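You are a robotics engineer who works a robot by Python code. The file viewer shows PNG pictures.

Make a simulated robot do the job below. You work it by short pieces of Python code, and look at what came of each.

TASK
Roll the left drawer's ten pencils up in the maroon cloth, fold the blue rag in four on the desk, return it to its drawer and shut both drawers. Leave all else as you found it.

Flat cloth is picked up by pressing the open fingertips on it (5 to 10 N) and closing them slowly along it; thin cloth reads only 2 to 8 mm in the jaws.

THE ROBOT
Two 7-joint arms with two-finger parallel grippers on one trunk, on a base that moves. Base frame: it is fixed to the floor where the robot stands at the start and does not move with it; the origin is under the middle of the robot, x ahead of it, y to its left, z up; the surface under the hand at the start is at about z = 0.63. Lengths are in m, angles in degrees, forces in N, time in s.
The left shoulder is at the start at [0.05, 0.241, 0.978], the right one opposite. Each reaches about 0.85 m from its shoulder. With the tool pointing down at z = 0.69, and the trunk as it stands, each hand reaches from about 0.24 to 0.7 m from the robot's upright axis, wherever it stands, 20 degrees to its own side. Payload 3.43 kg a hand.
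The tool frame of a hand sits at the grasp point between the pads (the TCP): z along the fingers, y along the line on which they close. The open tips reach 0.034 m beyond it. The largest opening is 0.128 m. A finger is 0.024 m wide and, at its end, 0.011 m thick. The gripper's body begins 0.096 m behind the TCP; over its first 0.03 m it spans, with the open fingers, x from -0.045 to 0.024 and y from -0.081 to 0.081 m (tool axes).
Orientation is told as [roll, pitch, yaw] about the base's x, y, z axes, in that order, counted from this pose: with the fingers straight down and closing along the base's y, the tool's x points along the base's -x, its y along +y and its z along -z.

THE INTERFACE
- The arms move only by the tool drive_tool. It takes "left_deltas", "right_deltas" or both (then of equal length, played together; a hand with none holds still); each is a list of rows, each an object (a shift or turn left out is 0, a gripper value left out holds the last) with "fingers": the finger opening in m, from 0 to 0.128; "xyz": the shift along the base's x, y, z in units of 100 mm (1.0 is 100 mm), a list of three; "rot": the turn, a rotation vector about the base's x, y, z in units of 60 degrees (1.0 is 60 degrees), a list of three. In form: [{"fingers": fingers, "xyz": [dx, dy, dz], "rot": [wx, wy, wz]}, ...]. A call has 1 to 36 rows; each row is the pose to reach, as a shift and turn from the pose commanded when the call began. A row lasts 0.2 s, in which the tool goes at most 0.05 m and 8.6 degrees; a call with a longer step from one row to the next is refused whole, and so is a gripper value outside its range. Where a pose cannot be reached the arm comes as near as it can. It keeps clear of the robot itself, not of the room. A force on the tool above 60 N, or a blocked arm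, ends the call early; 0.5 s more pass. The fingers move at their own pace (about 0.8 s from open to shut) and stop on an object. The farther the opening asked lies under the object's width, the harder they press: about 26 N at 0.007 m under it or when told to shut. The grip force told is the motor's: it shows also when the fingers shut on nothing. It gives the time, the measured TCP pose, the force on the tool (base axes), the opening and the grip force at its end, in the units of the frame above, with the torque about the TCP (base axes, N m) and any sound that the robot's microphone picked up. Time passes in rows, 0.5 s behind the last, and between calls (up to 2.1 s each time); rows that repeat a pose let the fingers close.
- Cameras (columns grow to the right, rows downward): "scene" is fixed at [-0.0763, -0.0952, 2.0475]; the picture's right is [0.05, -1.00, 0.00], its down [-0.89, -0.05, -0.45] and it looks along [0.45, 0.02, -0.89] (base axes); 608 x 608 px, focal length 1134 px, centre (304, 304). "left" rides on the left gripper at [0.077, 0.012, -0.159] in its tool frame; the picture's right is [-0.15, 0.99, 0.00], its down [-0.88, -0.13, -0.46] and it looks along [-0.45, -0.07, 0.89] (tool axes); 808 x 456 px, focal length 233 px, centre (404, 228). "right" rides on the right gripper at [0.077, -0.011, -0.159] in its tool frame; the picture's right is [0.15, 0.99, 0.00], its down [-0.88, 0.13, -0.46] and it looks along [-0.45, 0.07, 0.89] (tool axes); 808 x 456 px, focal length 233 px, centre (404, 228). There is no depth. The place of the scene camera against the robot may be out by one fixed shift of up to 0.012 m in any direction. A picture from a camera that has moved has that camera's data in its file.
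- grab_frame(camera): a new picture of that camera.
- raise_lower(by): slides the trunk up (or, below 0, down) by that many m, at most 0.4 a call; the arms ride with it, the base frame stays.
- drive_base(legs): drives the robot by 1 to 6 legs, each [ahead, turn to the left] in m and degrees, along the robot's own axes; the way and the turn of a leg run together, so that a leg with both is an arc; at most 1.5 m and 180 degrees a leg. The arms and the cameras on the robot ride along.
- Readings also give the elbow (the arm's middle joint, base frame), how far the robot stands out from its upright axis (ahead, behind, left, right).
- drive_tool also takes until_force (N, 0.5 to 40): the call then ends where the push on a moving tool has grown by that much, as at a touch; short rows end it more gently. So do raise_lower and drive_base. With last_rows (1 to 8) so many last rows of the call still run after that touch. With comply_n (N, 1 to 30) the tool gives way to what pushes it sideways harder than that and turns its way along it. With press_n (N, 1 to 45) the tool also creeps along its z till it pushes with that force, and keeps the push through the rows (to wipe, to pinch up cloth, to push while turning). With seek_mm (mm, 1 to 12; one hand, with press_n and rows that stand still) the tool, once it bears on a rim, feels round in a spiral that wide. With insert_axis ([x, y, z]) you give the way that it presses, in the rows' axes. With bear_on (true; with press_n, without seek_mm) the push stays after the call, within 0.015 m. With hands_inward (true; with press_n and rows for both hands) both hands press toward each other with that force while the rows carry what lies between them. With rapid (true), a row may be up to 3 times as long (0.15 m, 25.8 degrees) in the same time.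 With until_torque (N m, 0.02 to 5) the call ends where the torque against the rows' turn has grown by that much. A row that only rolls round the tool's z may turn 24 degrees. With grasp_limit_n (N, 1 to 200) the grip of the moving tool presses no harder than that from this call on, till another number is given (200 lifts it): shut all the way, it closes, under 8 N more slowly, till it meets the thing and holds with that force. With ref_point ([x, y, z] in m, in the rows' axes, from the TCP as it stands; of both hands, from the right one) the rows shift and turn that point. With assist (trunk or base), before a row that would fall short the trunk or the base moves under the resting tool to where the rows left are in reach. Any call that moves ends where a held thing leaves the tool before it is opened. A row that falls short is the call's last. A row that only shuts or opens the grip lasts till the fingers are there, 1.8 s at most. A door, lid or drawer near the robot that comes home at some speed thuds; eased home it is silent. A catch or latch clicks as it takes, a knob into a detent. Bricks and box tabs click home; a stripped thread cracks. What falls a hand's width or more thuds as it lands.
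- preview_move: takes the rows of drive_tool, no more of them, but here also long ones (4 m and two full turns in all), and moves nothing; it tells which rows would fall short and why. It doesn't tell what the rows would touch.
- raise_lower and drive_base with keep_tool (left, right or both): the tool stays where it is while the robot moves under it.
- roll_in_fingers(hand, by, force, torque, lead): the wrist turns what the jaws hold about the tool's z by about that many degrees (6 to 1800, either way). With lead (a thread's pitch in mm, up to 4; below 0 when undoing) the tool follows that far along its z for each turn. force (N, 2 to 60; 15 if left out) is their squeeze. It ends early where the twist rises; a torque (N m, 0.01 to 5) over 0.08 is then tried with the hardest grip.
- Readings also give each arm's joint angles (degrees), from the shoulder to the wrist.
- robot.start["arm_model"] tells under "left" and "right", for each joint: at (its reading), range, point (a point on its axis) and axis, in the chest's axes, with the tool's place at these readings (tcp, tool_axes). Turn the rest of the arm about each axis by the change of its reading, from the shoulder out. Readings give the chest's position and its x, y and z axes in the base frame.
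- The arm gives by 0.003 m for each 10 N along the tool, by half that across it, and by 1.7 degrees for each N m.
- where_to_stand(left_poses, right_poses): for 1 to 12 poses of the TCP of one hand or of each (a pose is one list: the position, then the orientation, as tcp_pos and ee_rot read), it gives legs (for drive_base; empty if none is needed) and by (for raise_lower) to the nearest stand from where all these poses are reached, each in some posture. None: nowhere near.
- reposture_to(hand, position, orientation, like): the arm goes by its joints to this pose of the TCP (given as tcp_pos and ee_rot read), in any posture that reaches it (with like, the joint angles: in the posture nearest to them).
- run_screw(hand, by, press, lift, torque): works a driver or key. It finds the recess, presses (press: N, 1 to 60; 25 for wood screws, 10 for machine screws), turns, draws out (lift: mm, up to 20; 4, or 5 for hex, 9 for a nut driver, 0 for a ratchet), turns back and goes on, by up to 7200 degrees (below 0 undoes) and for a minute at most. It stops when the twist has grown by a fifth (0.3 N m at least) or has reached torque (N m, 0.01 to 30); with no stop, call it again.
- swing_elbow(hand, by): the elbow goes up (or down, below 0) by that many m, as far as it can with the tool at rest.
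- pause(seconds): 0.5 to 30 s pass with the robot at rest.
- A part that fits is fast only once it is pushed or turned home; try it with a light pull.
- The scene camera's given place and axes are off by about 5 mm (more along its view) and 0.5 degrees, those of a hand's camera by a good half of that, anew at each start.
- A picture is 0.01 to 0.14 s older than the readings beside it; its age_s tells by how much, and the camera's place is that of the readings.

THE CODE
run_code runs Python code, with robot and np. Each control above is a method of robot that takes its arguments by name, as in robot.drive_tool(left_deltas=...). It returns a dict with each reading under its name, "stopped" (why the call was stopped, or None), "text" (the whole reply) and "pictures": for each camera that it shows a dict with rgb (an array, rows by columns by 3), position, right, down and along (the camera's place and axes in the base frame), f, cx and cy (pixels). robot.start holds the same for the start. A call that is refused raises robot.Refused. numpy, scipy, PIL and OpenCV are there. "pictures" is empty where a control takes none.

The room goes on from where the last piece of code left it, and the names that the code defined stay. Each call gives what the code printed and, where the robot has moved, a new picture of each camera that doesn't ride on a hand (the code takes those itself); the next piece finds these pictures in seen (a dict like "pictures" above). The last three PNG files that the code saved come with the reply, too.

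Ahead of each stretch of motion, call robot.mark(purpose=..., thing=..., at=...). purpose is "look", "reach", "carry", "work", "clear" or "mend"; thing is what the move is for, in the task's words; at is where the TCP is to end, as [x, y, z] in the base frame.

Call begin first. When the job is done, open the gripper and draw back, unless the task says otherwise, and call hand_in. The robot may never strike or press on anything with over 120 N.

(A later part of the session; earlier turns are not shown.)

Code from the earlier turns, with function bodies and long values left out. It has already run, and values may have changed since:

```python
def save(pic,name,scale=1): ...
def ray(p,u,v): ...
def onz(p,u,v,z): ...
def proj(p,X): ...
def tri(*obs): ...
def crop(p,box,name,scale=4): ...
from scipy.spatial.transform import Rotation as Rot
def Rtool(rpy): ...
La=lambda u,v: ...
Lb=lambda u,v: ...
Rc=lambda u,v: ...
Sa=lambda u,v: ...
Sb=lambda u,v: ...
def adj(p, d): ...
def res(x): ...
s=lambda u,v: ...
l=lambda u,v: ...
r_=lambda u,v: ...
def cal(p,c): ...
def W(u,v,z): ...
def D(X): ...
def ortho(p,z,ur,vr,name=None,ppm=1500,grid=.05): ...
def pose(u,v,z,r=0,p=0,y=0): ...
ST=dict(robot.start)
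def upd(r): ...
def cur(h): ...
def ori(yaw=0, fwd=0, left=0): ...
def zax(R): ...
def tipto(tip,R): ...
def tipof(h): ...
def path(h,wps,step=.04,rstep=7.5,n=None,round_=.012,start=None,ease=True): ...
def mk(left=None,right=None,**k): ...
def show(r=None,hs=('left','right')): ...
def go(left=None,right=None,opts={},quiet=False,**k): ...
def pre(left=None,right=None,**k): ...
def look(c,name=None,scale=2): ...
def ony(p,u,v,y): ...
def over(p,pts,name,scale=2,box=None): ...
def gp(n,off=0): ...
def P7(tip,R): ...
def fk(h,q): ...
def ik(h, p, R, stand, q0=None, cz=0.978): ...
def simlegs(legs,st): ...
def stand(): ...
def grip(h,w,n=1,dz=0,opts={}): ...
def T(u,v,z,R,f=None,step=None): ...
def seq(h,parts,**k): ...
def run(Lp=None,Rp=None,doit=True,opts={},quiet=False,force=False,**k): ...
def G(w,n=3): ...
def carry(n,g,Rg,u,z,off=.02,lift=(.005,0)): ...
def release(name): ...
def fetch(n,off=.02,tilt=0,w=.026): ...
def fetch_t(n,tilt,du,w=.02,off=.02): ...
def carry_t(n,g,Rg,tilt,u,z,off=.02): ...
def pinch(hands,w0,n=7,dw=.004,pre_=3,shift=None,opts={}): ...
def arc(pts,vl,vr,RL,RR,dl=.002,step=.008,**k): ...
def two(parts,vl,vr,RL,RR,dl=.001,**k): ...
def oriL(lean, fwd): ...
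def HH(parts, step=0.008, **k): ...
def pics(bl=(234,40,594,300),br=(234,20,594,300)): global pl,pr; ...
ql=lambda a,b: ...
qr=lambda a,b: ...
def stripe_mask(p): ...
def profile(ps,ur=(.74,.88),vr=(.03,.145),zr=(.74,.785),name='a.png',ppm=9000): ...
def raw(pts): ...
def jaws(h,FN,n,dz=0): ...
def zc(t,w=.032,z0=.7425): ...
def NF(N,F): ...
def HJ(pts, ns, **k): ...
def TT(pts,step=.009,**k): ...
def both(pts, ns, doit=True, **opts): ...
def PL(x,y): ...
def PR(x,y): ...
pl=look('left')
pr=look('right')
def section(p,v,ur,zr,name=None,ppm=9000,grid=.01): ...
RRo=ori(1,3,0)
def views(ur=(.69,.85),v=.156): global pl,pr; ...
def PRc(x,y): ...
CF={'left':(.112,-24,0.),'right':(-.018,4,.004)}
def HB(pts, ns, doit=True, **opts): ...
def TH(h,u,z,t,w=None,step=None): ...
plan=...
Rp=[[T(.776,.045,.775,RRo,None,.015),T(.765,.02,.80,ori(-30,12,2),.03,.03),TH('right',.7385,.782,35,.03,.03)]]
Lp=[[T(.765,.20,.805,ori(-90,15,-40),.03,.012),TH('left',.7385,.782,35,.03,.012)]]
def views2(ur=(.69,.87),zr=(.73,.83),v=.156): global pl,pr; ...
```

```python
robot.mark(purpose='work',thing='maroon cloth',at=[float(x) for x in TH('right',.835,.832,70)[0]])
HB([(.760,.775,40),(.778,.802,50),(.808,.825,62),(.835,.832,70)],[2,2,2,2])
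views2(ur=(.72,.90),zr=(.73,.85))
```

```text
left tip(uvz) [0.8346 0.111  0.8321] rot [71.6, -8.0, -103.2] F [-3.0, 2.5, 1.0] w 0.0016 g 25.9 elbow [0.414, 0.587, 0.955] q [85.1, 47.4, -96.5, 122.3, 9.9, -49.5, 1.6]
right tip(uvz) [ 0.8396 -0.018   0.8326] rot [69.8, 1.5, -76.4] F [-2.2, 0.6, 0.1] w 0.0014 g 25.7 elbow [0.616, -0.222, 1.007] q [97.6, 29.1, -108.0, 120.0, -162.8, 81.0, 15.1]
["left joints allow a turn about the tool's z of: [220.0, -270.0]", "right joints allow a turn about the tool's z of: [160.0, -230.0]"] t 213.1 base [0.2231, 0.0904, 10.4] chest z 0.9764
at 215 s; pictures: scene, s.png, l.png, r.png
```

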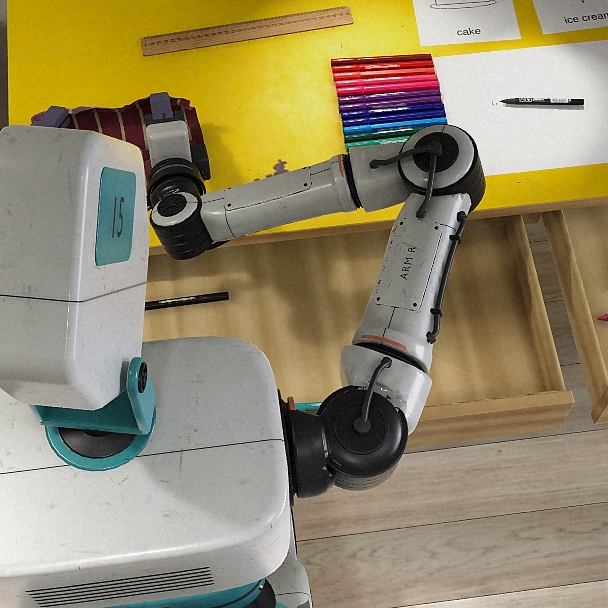

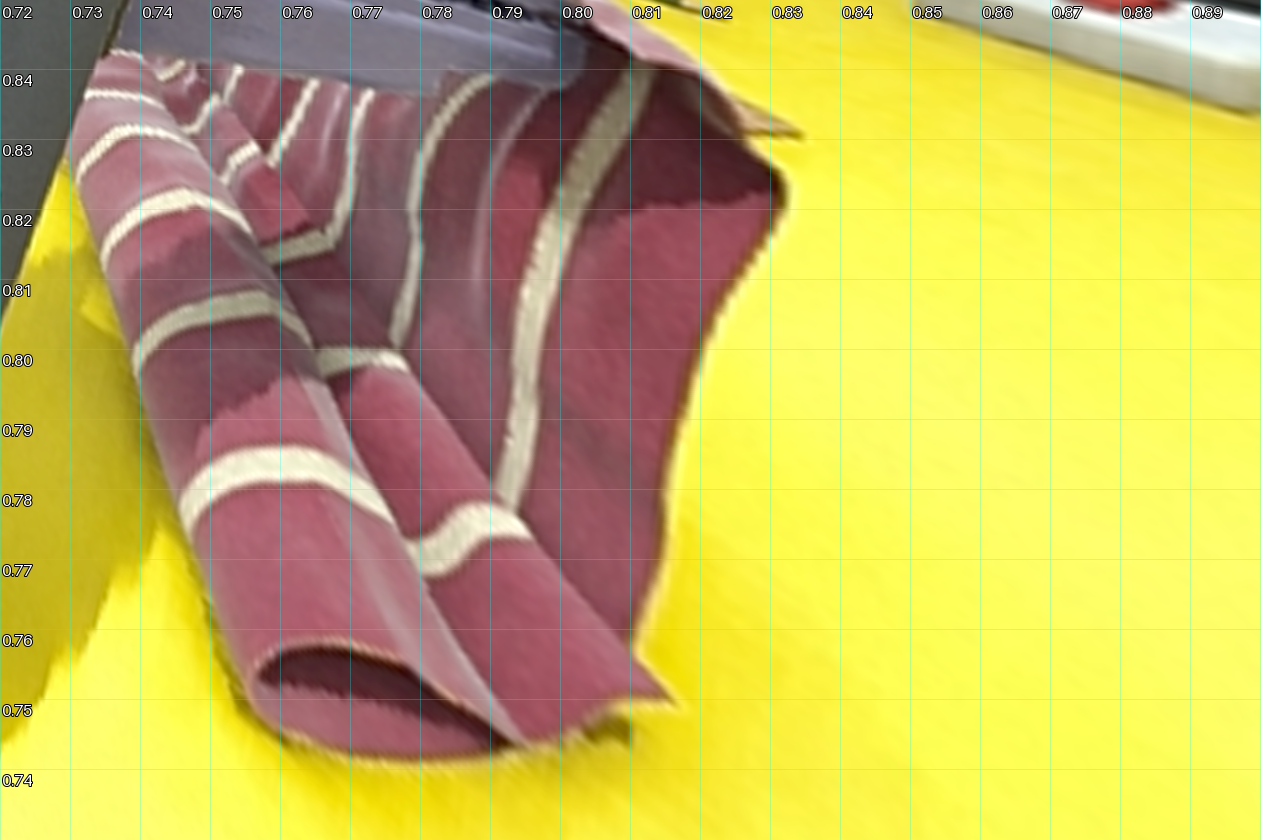

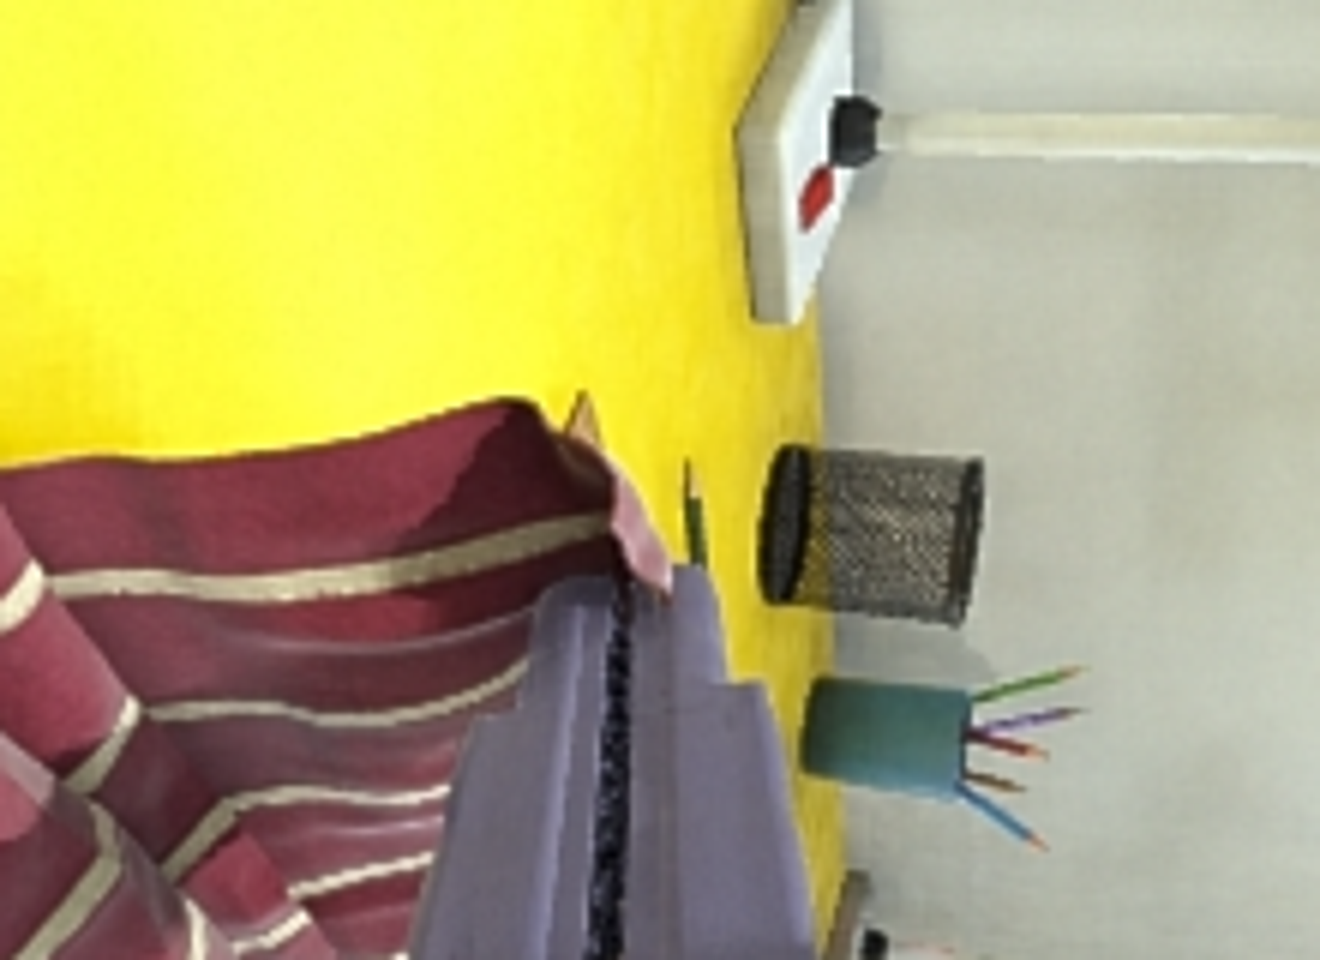

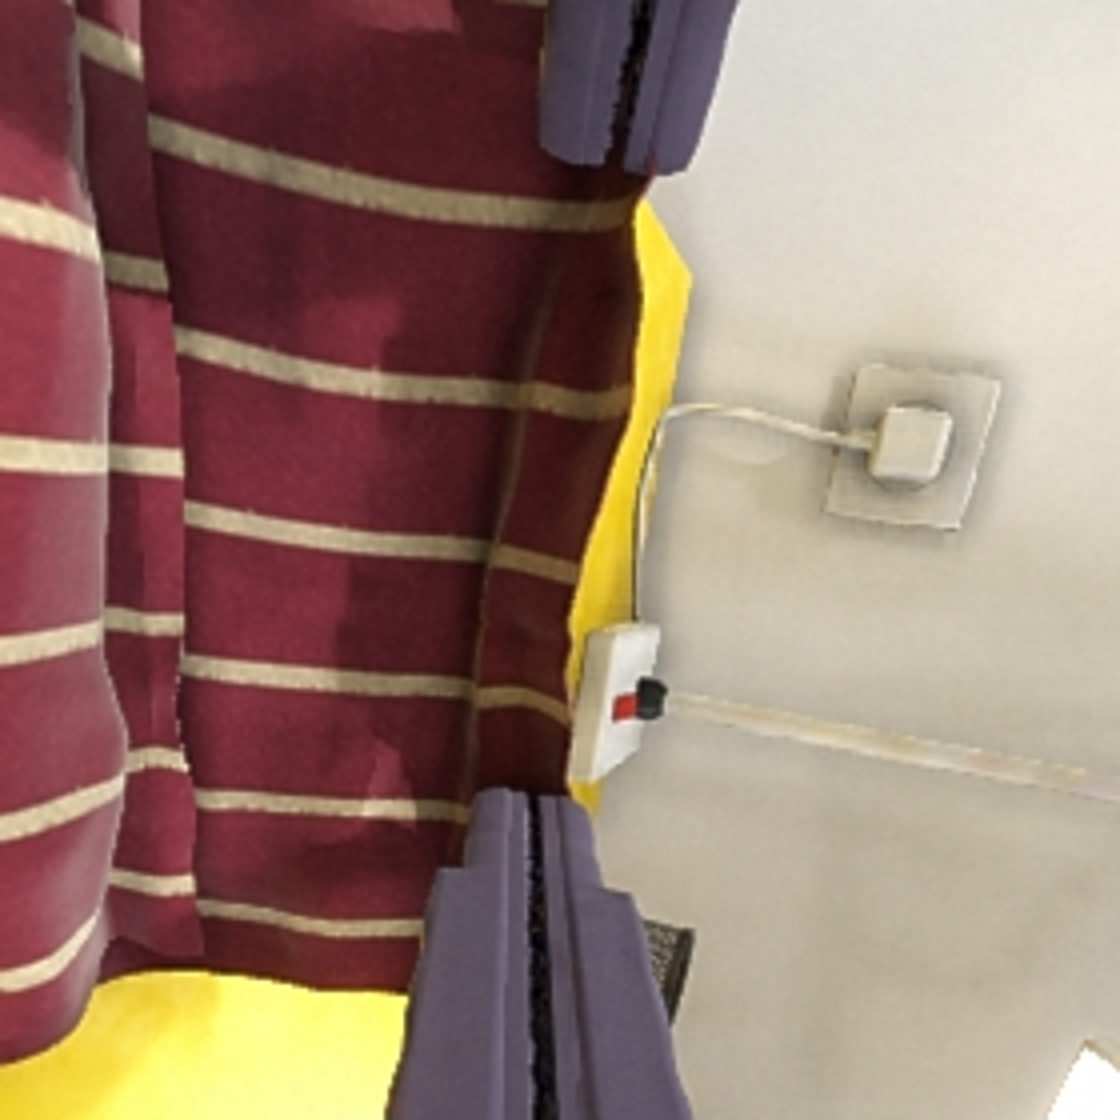

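```python
robot.mark(purpose='work',thing='maroon cloth',at=[float(x) for x in TH('right',.766,.846,58)[0]])
HB([(.820,.846,68),(.798,.851,64),(.768,.846,58)],[2,2,3])
def views3(ur=(.69,.87),zr=(.73,.86),v=.156):
    global pl,pr
    pl=look('left');pr=look('right')
    section(pl,v,ur,zr,'s.png',ppm=7000)
    crop(pr,(174,0,494,290),'r.png',4)
views3()
```

```text
left tip(uvz) [0.7688 0.1126 0.8466] rot [60.5, -12.4, -100.5] F [0.5, 2.0, 0.6] w 0.0016 g 26.2 elbow [0.402, 0.595, 0.989] q [93.8, 50.2, -94.0, 132.9, 33.7, -58.4, -2.0]
right tip(uvz) [ 0.7715 -0.0188  0.8458] rot [58.3, 2.3, -76.5] F [-1.3, -0.3, -0.4] w 0.0014 g 25.8 elbow [0.609, -0.233, 1.032] q [102.4, 31.3, -99.5, 129.4, -142.0, 87.1, 11.4]
["left joints allow a turn about the tool's z of: [220.0, -260.0]", "right joints allow a turn about the tool's z of: [190.0, -230.0]"] t 217.5 base [0.2231, 0.0904, 10.4] chest z 0.9764
at 218 s; pictures: scene, s.png, r.png
```

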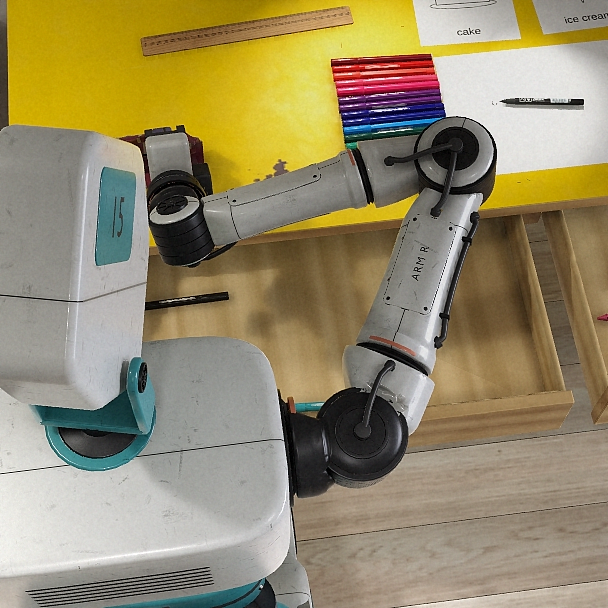

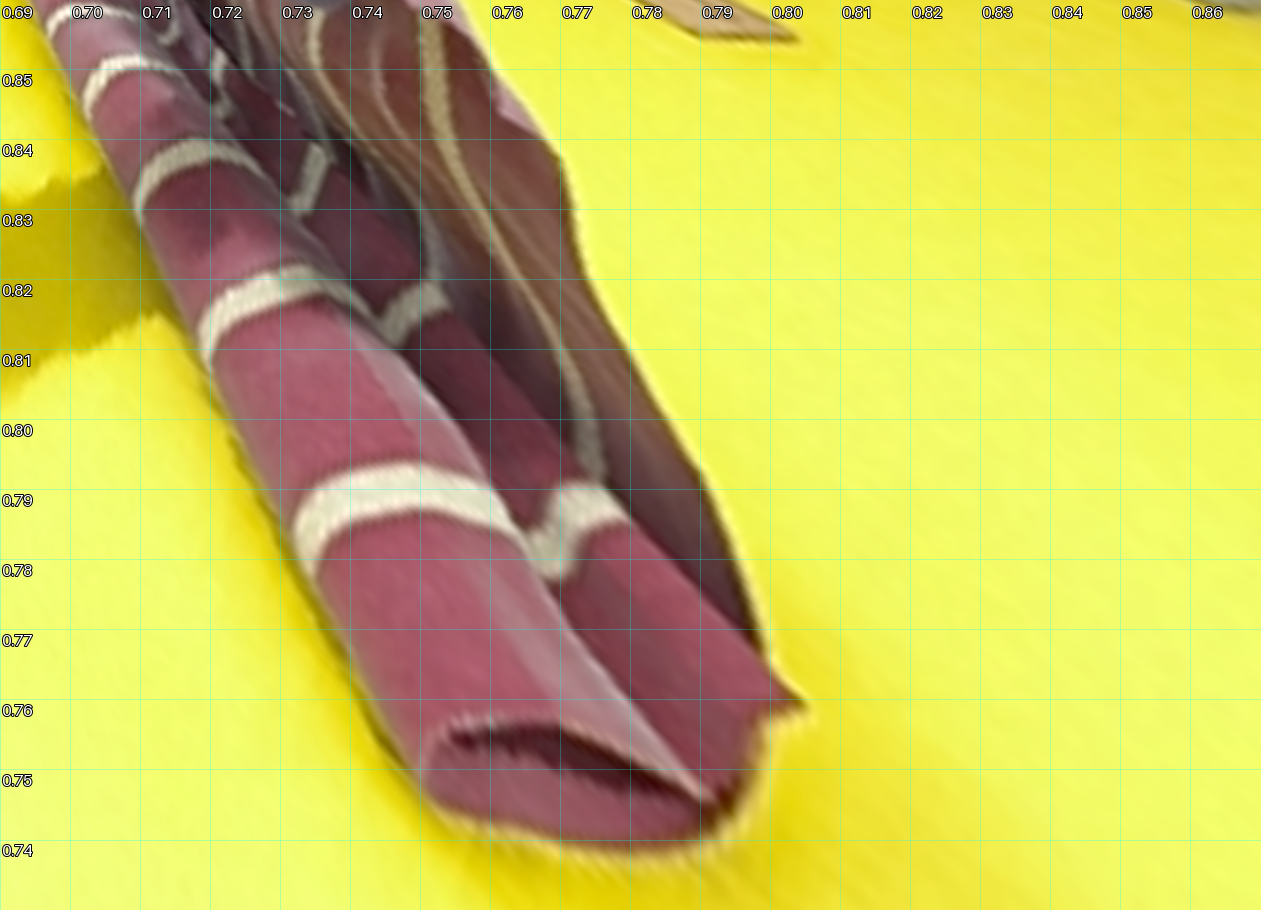

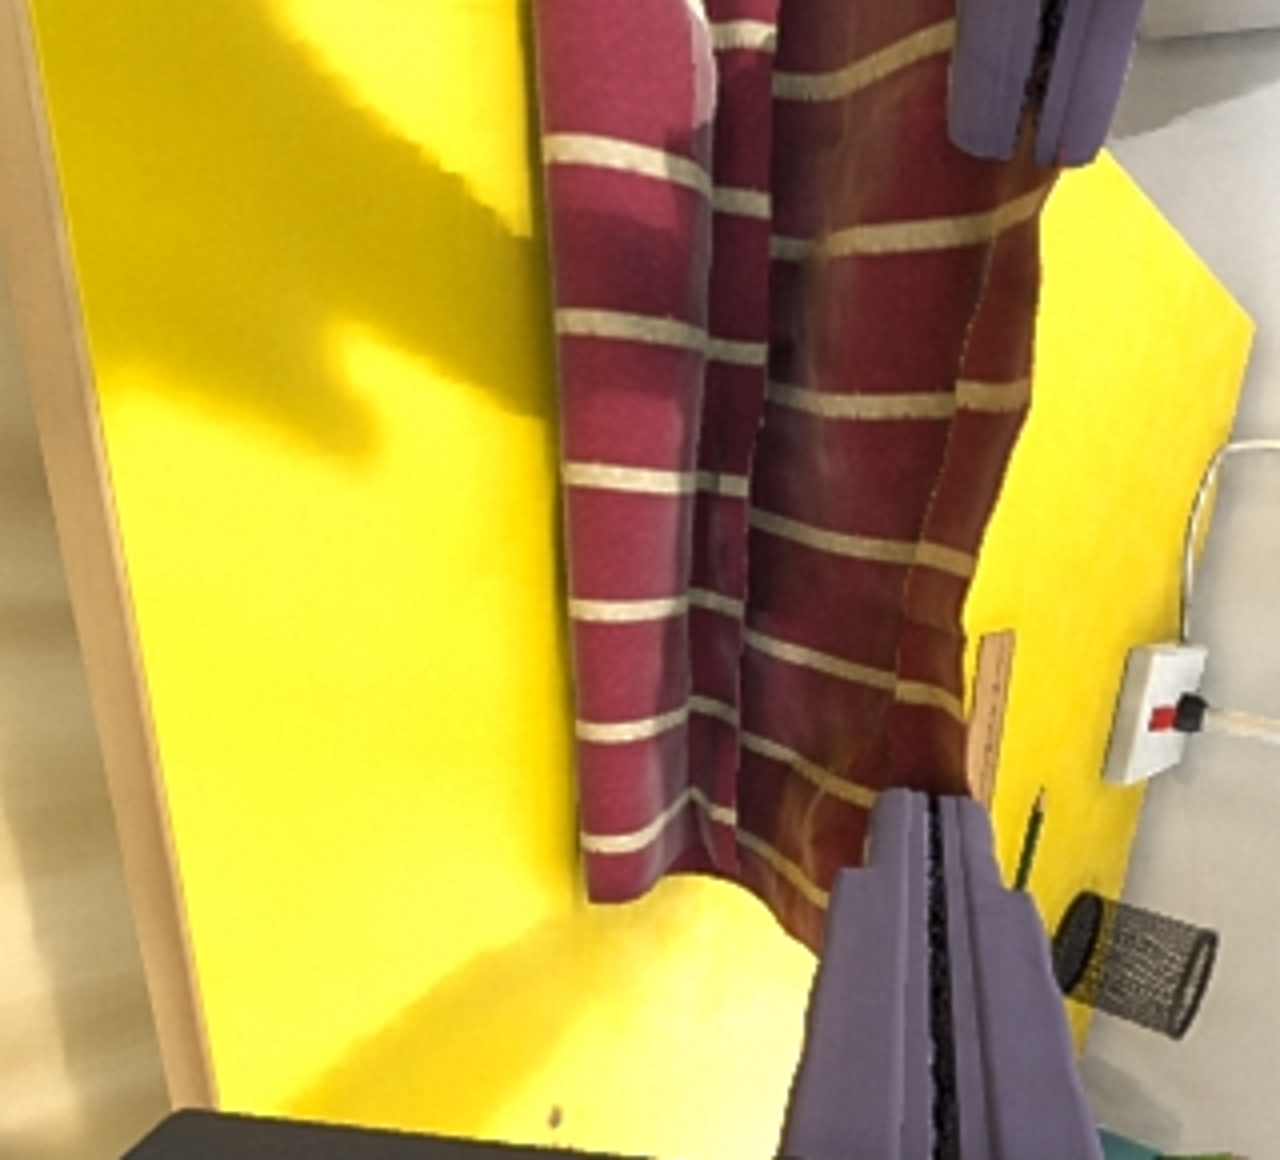

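```python
robot.mark(purpose='work',thing='maroon cloth',at=[float(x) for x in TH('right',.712,.806,46)[0]])
HB([(.752,.844,55),(.732,.831,50),(.712,.806,46)],[2,2,3])
views3(ur=(.67,.85),zr=(.73,.84))
```

```text
left tip(uvz) [0.7113 0.112  0.8054] rot [48.5, -16.4, -97.6] F [-0.2, 3.4, 0.6] w 0.0016 g 26.0 elbow [0.399, 0.597, 0.994] q [95.2, 50.9, -95.3, 137.9, 45.3, -61.5, 0.1]
right tip(uvz) [ 0.7162 -0.0179  0.8058] rot [46.1, 2.5, -77.0] F [-1.4, -0.2, 0.2] w 0.0014 g 26.0 elbow [0.61, -0.23, 1.03] q [101.7, 30.7, -97.1, 132.8, -129.2, 89.0, 13.0]
["left joints allow a turn about the tool's z of: [220.0, -250.0]", "right joints allow a turn about the tool's z of: [190.0, -230.0]"] t 219.7 base [0.2231, 0.0904, 10.4] chest z 0.9766
at 221 s; pictures: scene, s.png, r.png
```

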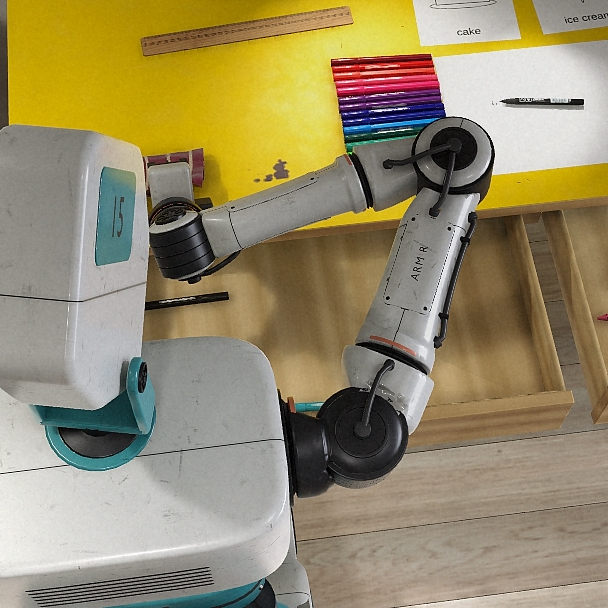

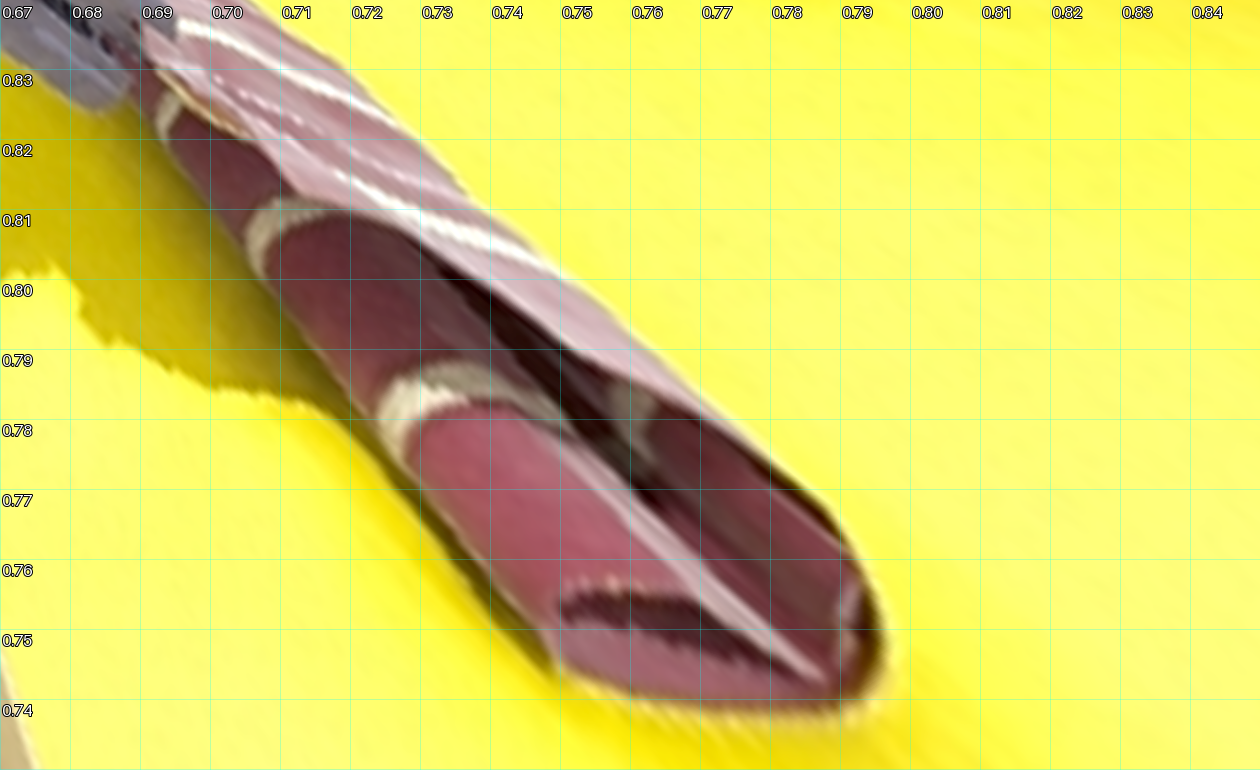

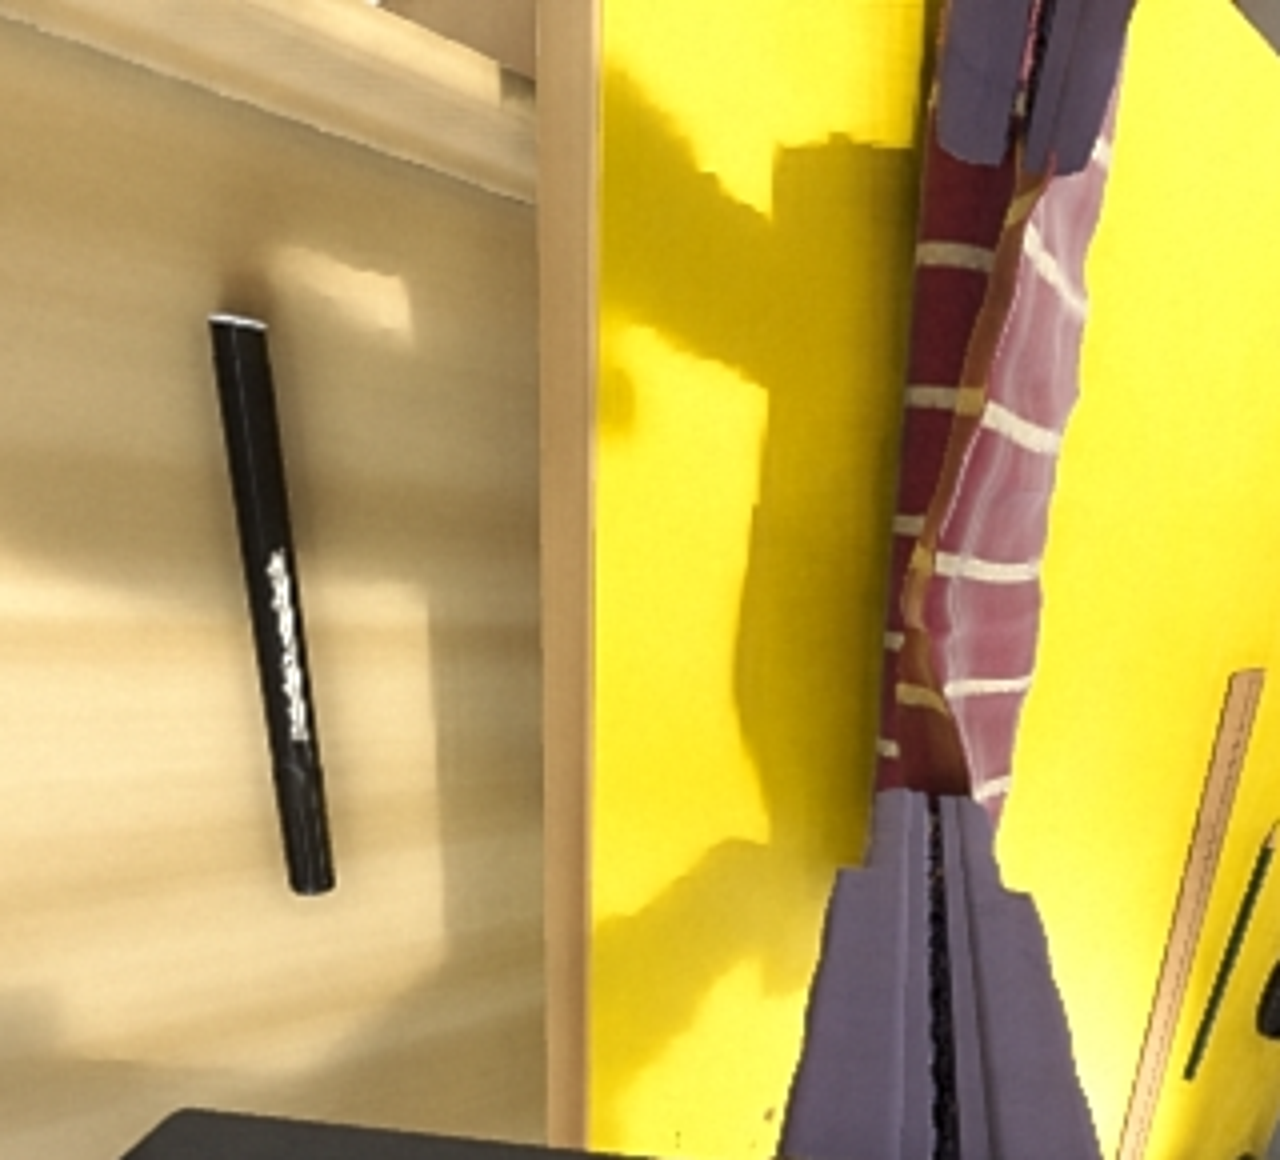

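```python
robot.mark(purpose='work',thing='maroon cloth',at=[float(x) for x in TH('right',.690,.762,44)[0]])
HB([(.699,.784,44),(.690,.762,44)],[3,3])
views3(ur=(.66,.84),zr=(.73,.82))
```

```text
left tip(uvz) [0.6906 0.1116 0.7625] rot [46.4, -17.0, -97.3] F [-0.3, 1.4, 2.5] w 0.0016 g 25.6 elbow [0.398, 0.598, 0.97] q [88.9, 51.1, -98.0, 140.1, 37.5, -61.6, 3.2]
right tip(uvz) [ 0.6941 -0.0174  0.7622] rot [44.0, 2.9, -77.1] F [-1.5, -0.6, 1.3] w 0.0014 g 26.0 elbow [0.615, -0.224, 1.006] q [96.7, 29.7, -100.8, 135.4, -134.5, 89.8, 17.6]
["left joints allow a turn about the tool's z of: [220.0, -240.0]", "right joints allow a turn about the tool's z of: [190.0, -240.0]"] t 222.3 base [0.2232, 0.0904, 10.4] chest z 0.9767
at 224 s; pictures: scene, s.png, r.png
```

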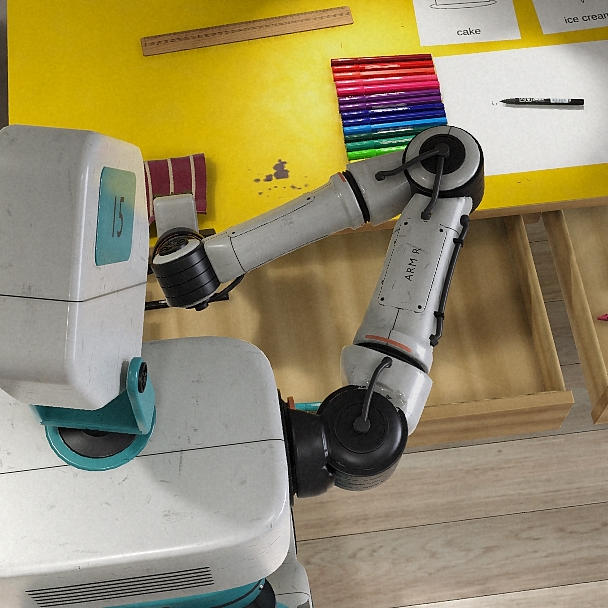

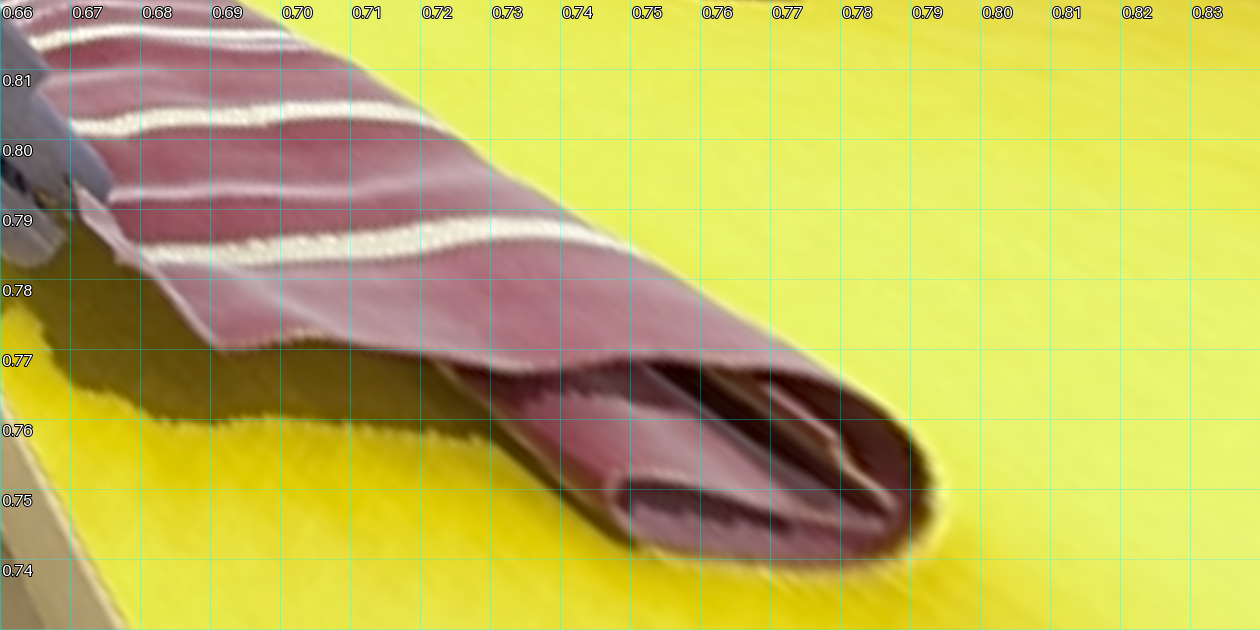

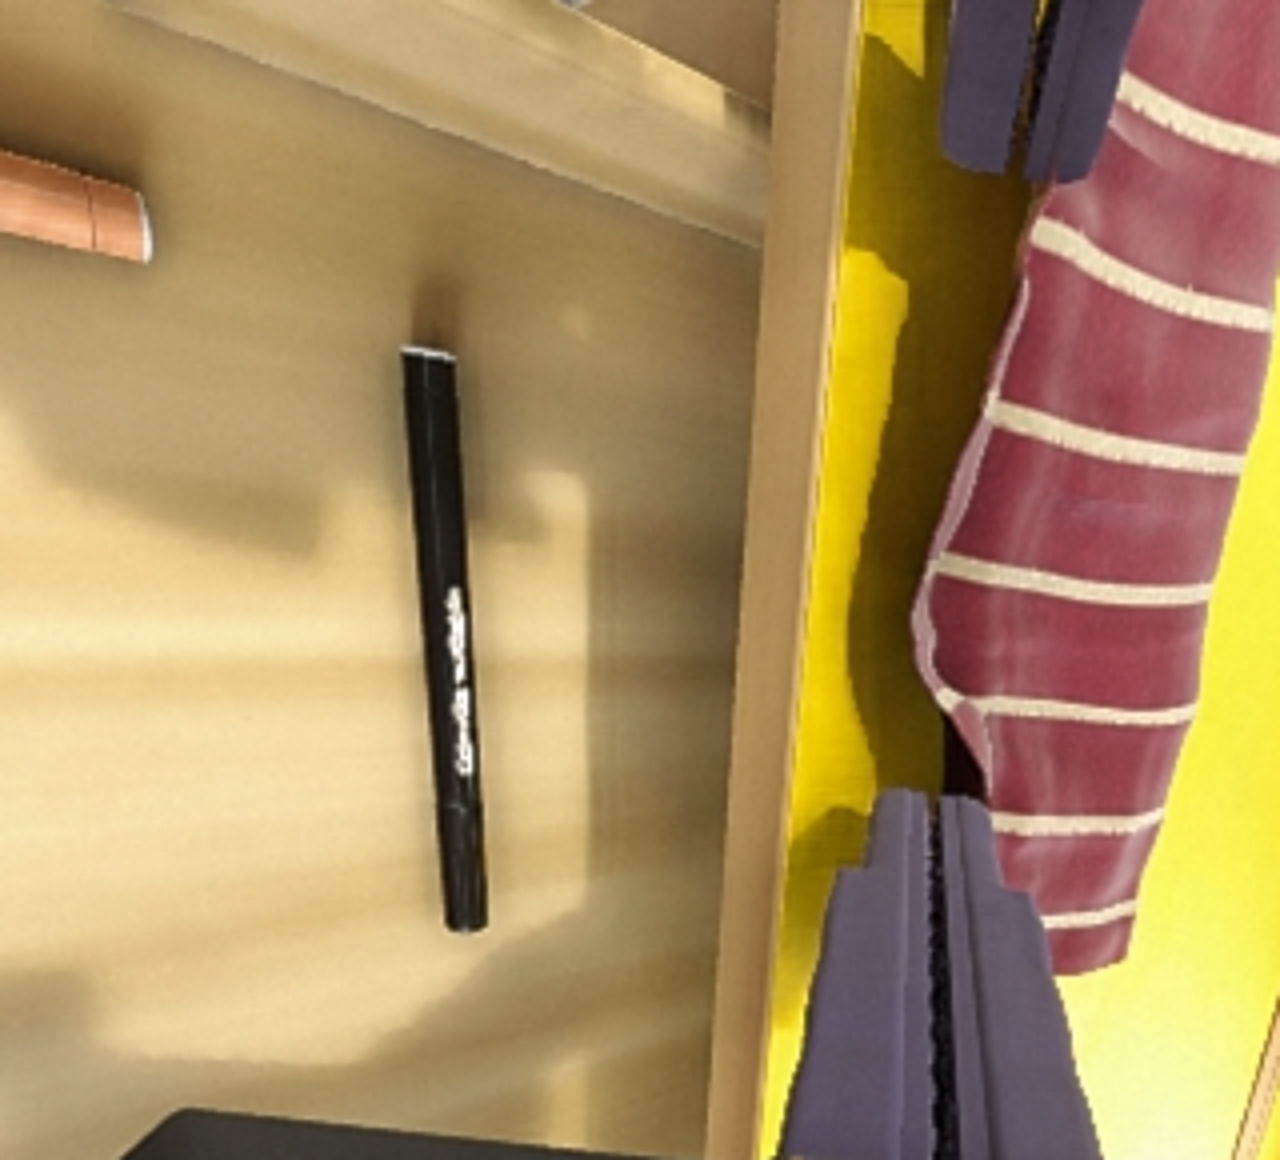

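```python
Lp=[G(.014,1),[TH('left',.678,.776,44,.016,.009),TH('left',.685,.80,38,.04,.02)]]
Rp=[G(.014,1),[TH('right',.678,.776,44,.016,.009),TH('right',.685,.80,38,.04,.02)]]
CF={'left':(.098,-20,0.),'right':(-.008,6,.004)}
Lp[1].append(TH('left',.77,.787,0,.066,.02));Rp[1].append(TH('right',.77,.787,0,.066,.02))
robot.mark(purpose='reach',thing='maroon cloth roll',at=[float(x) for x in TH('right',.77,.746,0)[0]])
run(Lp,Rp,step=.02,round_=.008)
views2(ur=(.66,.84),zr=(.73,.82))
```

```text
left tip(uvz) [0.7697 0.0979 0.7866] rot [0.0, -20.0, -80.1] F [-1.2, 0.3, 0.4] w 0.0656 g 0.1 elbow [0.49, 0.506, 1.012] q [96.9, 26.8, -89.1, 78.7, 107.6, -79.3, -38.7]
right tip(uvz) [ 0.7735 -0.0078  0.7866] rot [-0.2, 5.9, -80.4] F [-2.3, -0.5, 0.7] w 0.0664 g 0.1 elbow [0.626, -0.162, 1.013] q [96.5, 18.1, -85.8, 72.5, -82.4, 93.0, -34.1]
["left joints allow a turn about the tool's z of: [130.0, -230.0]", "right joints allow a turn about the tool's z of: [210.0, -130.0]"] t 227.0 base [0.2231, 0.0904, 10.4] chest z 0.9775
at 227 s; pictures: scene, s.png, l.png, r.png
```

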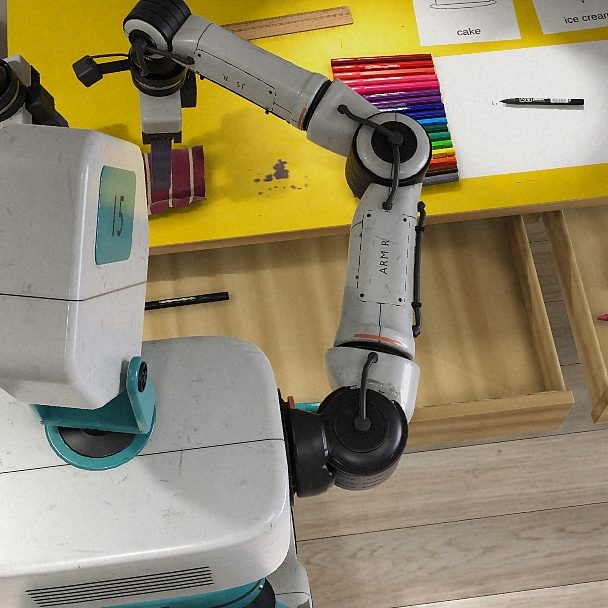

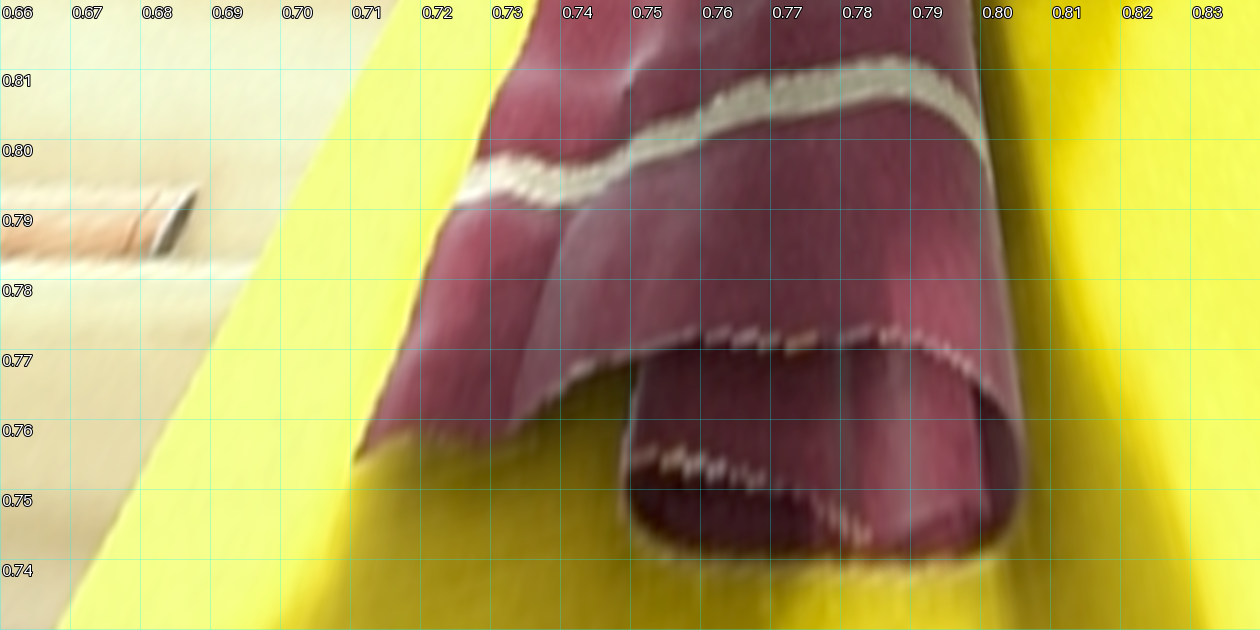

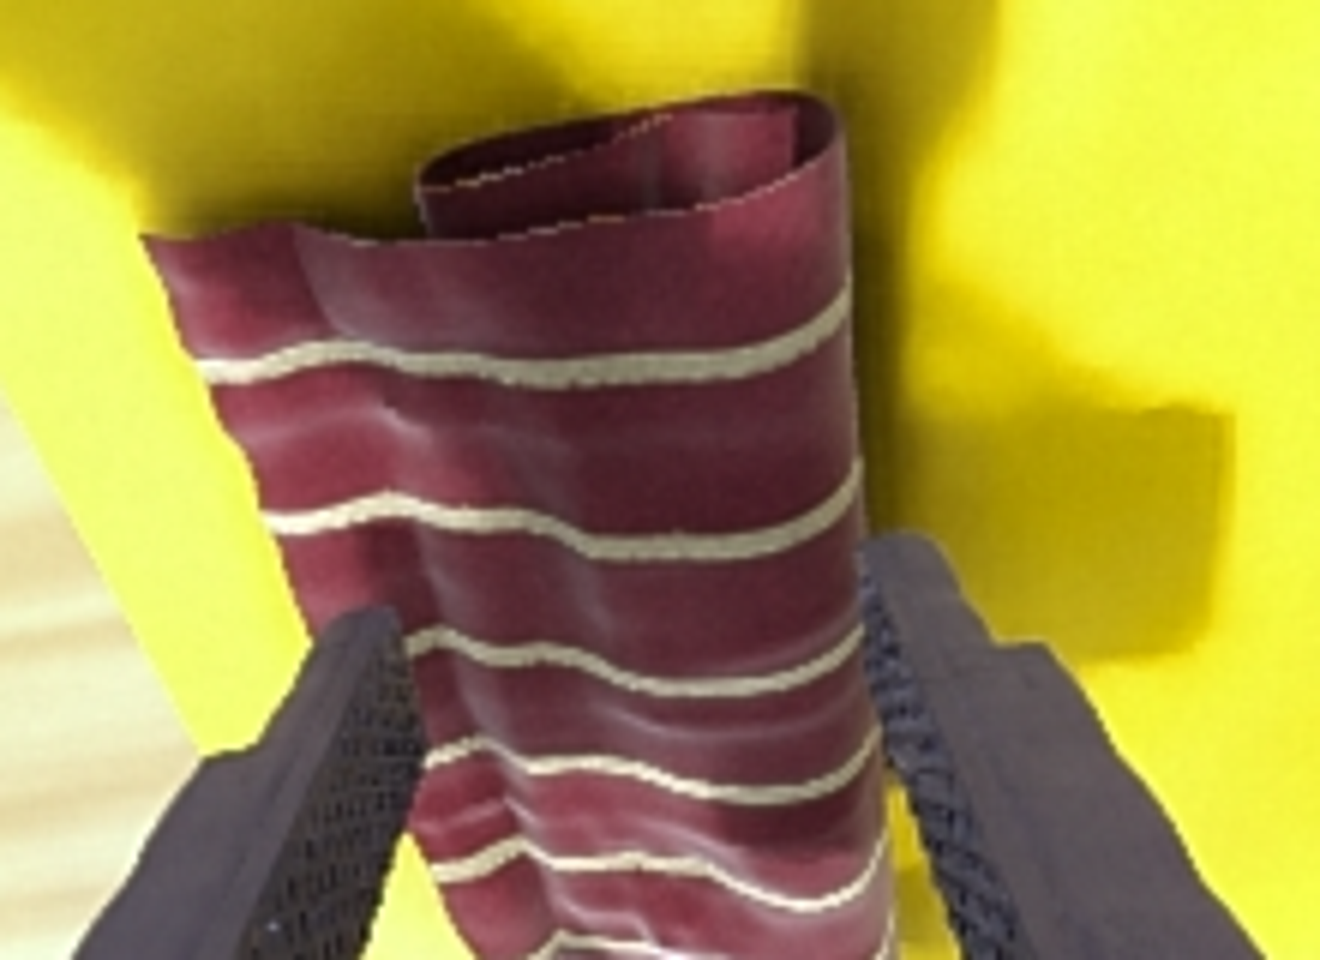

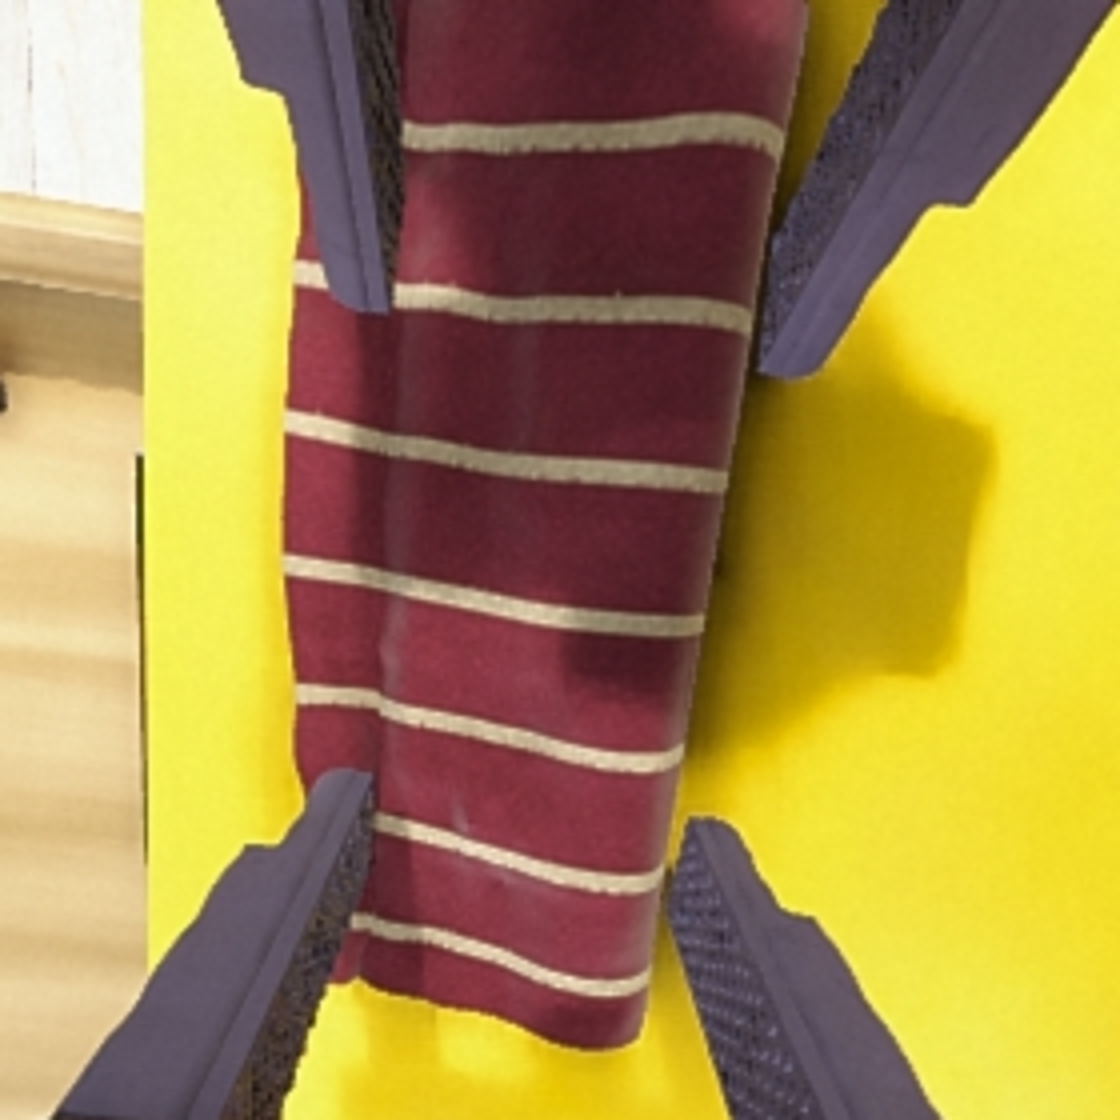

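```python
ortho(pr,0.755,(0.68,0.86),(-0.10,0.14),'o.png',ppm=4000,grid=0.02)
def FN(F,Fz,N,Nz):
    # far and near pad tips -> centre, turn, opening
    return ((F+N)/2,(Fz+Nz)/2,float(np.degrees(np.arctan2(Fz-Nz,F-N))),float(np.hypot(F-N,Fz-Nz)))
pl_=[FN(.816,.768,.742,.788),FN(.814,.7475,.738,.775),FN(.794,.7475,.728,.772),FN(.792,.747,.736,.748)]
print(np.round(pl_,4))
HB(pl_,[2,3,3,4],doit=False)
```

```text
[[  0.779    0.778  -15.124    0.0767]
 [  0.776    0.7612 -19.8923   0.0808]
 [  0.761    0.7598 -20.3655   0.0704]
 [  0.764    0.7475  -1.023    0.056 ]]
PREVIEW every row is in reach
at 227 s; pictures: scene, o.png
```

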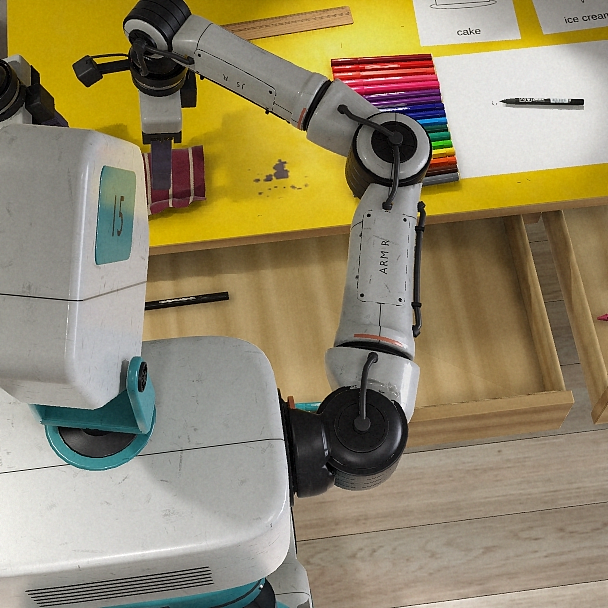

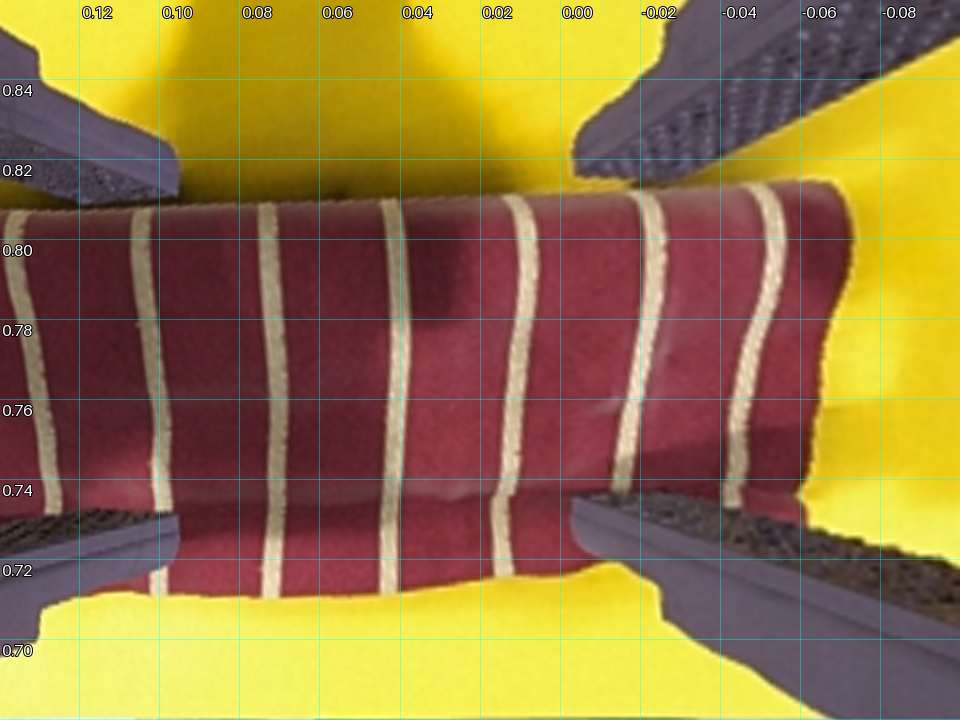

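```python
pl_=[FN(.817,.772,.744,.790),FN(.815,.7505,.739,.777),FN(.794,.7505,.728,.775)]
HB(pl_,[2,3,4])
views2(ur=(.66,.84),zr=(.73,.82))
```

```text
left tip(uvz) [0.7614 0.0985 0.7635] rot [-21.1, -18.5, -72.6] F [3.3, 1.2, 1.0] w 0.0708 g 0.1 elbow [0.522, 0.446, 0.99] q [92.6, 14.2, -89.9, 49.9, 119.1, -95.5, -48.7]
right tip(uvz) [ 0.7654 -0.0088  0.7634] rot [-20.1, 5.8, -82.1] F [-1.1, 0.5, 0.4] w 0.0696 g 0.1 elbow [0.623, -0.083, 0.992] q [92.6, 3.5, -85.9, 37.6, -74.7, 107.2, -51.3]
["left joints allow a turn about the tool's z of: [120.0, -230.0]", "right joints allow a turn about the tool's z of: [230.0, -120.0]"] t 229.5 base [0.2231, 0.0904, 10.4] chest z 0.9763
at 230 s; pictures: scene, s.png, l.png, r.png
```

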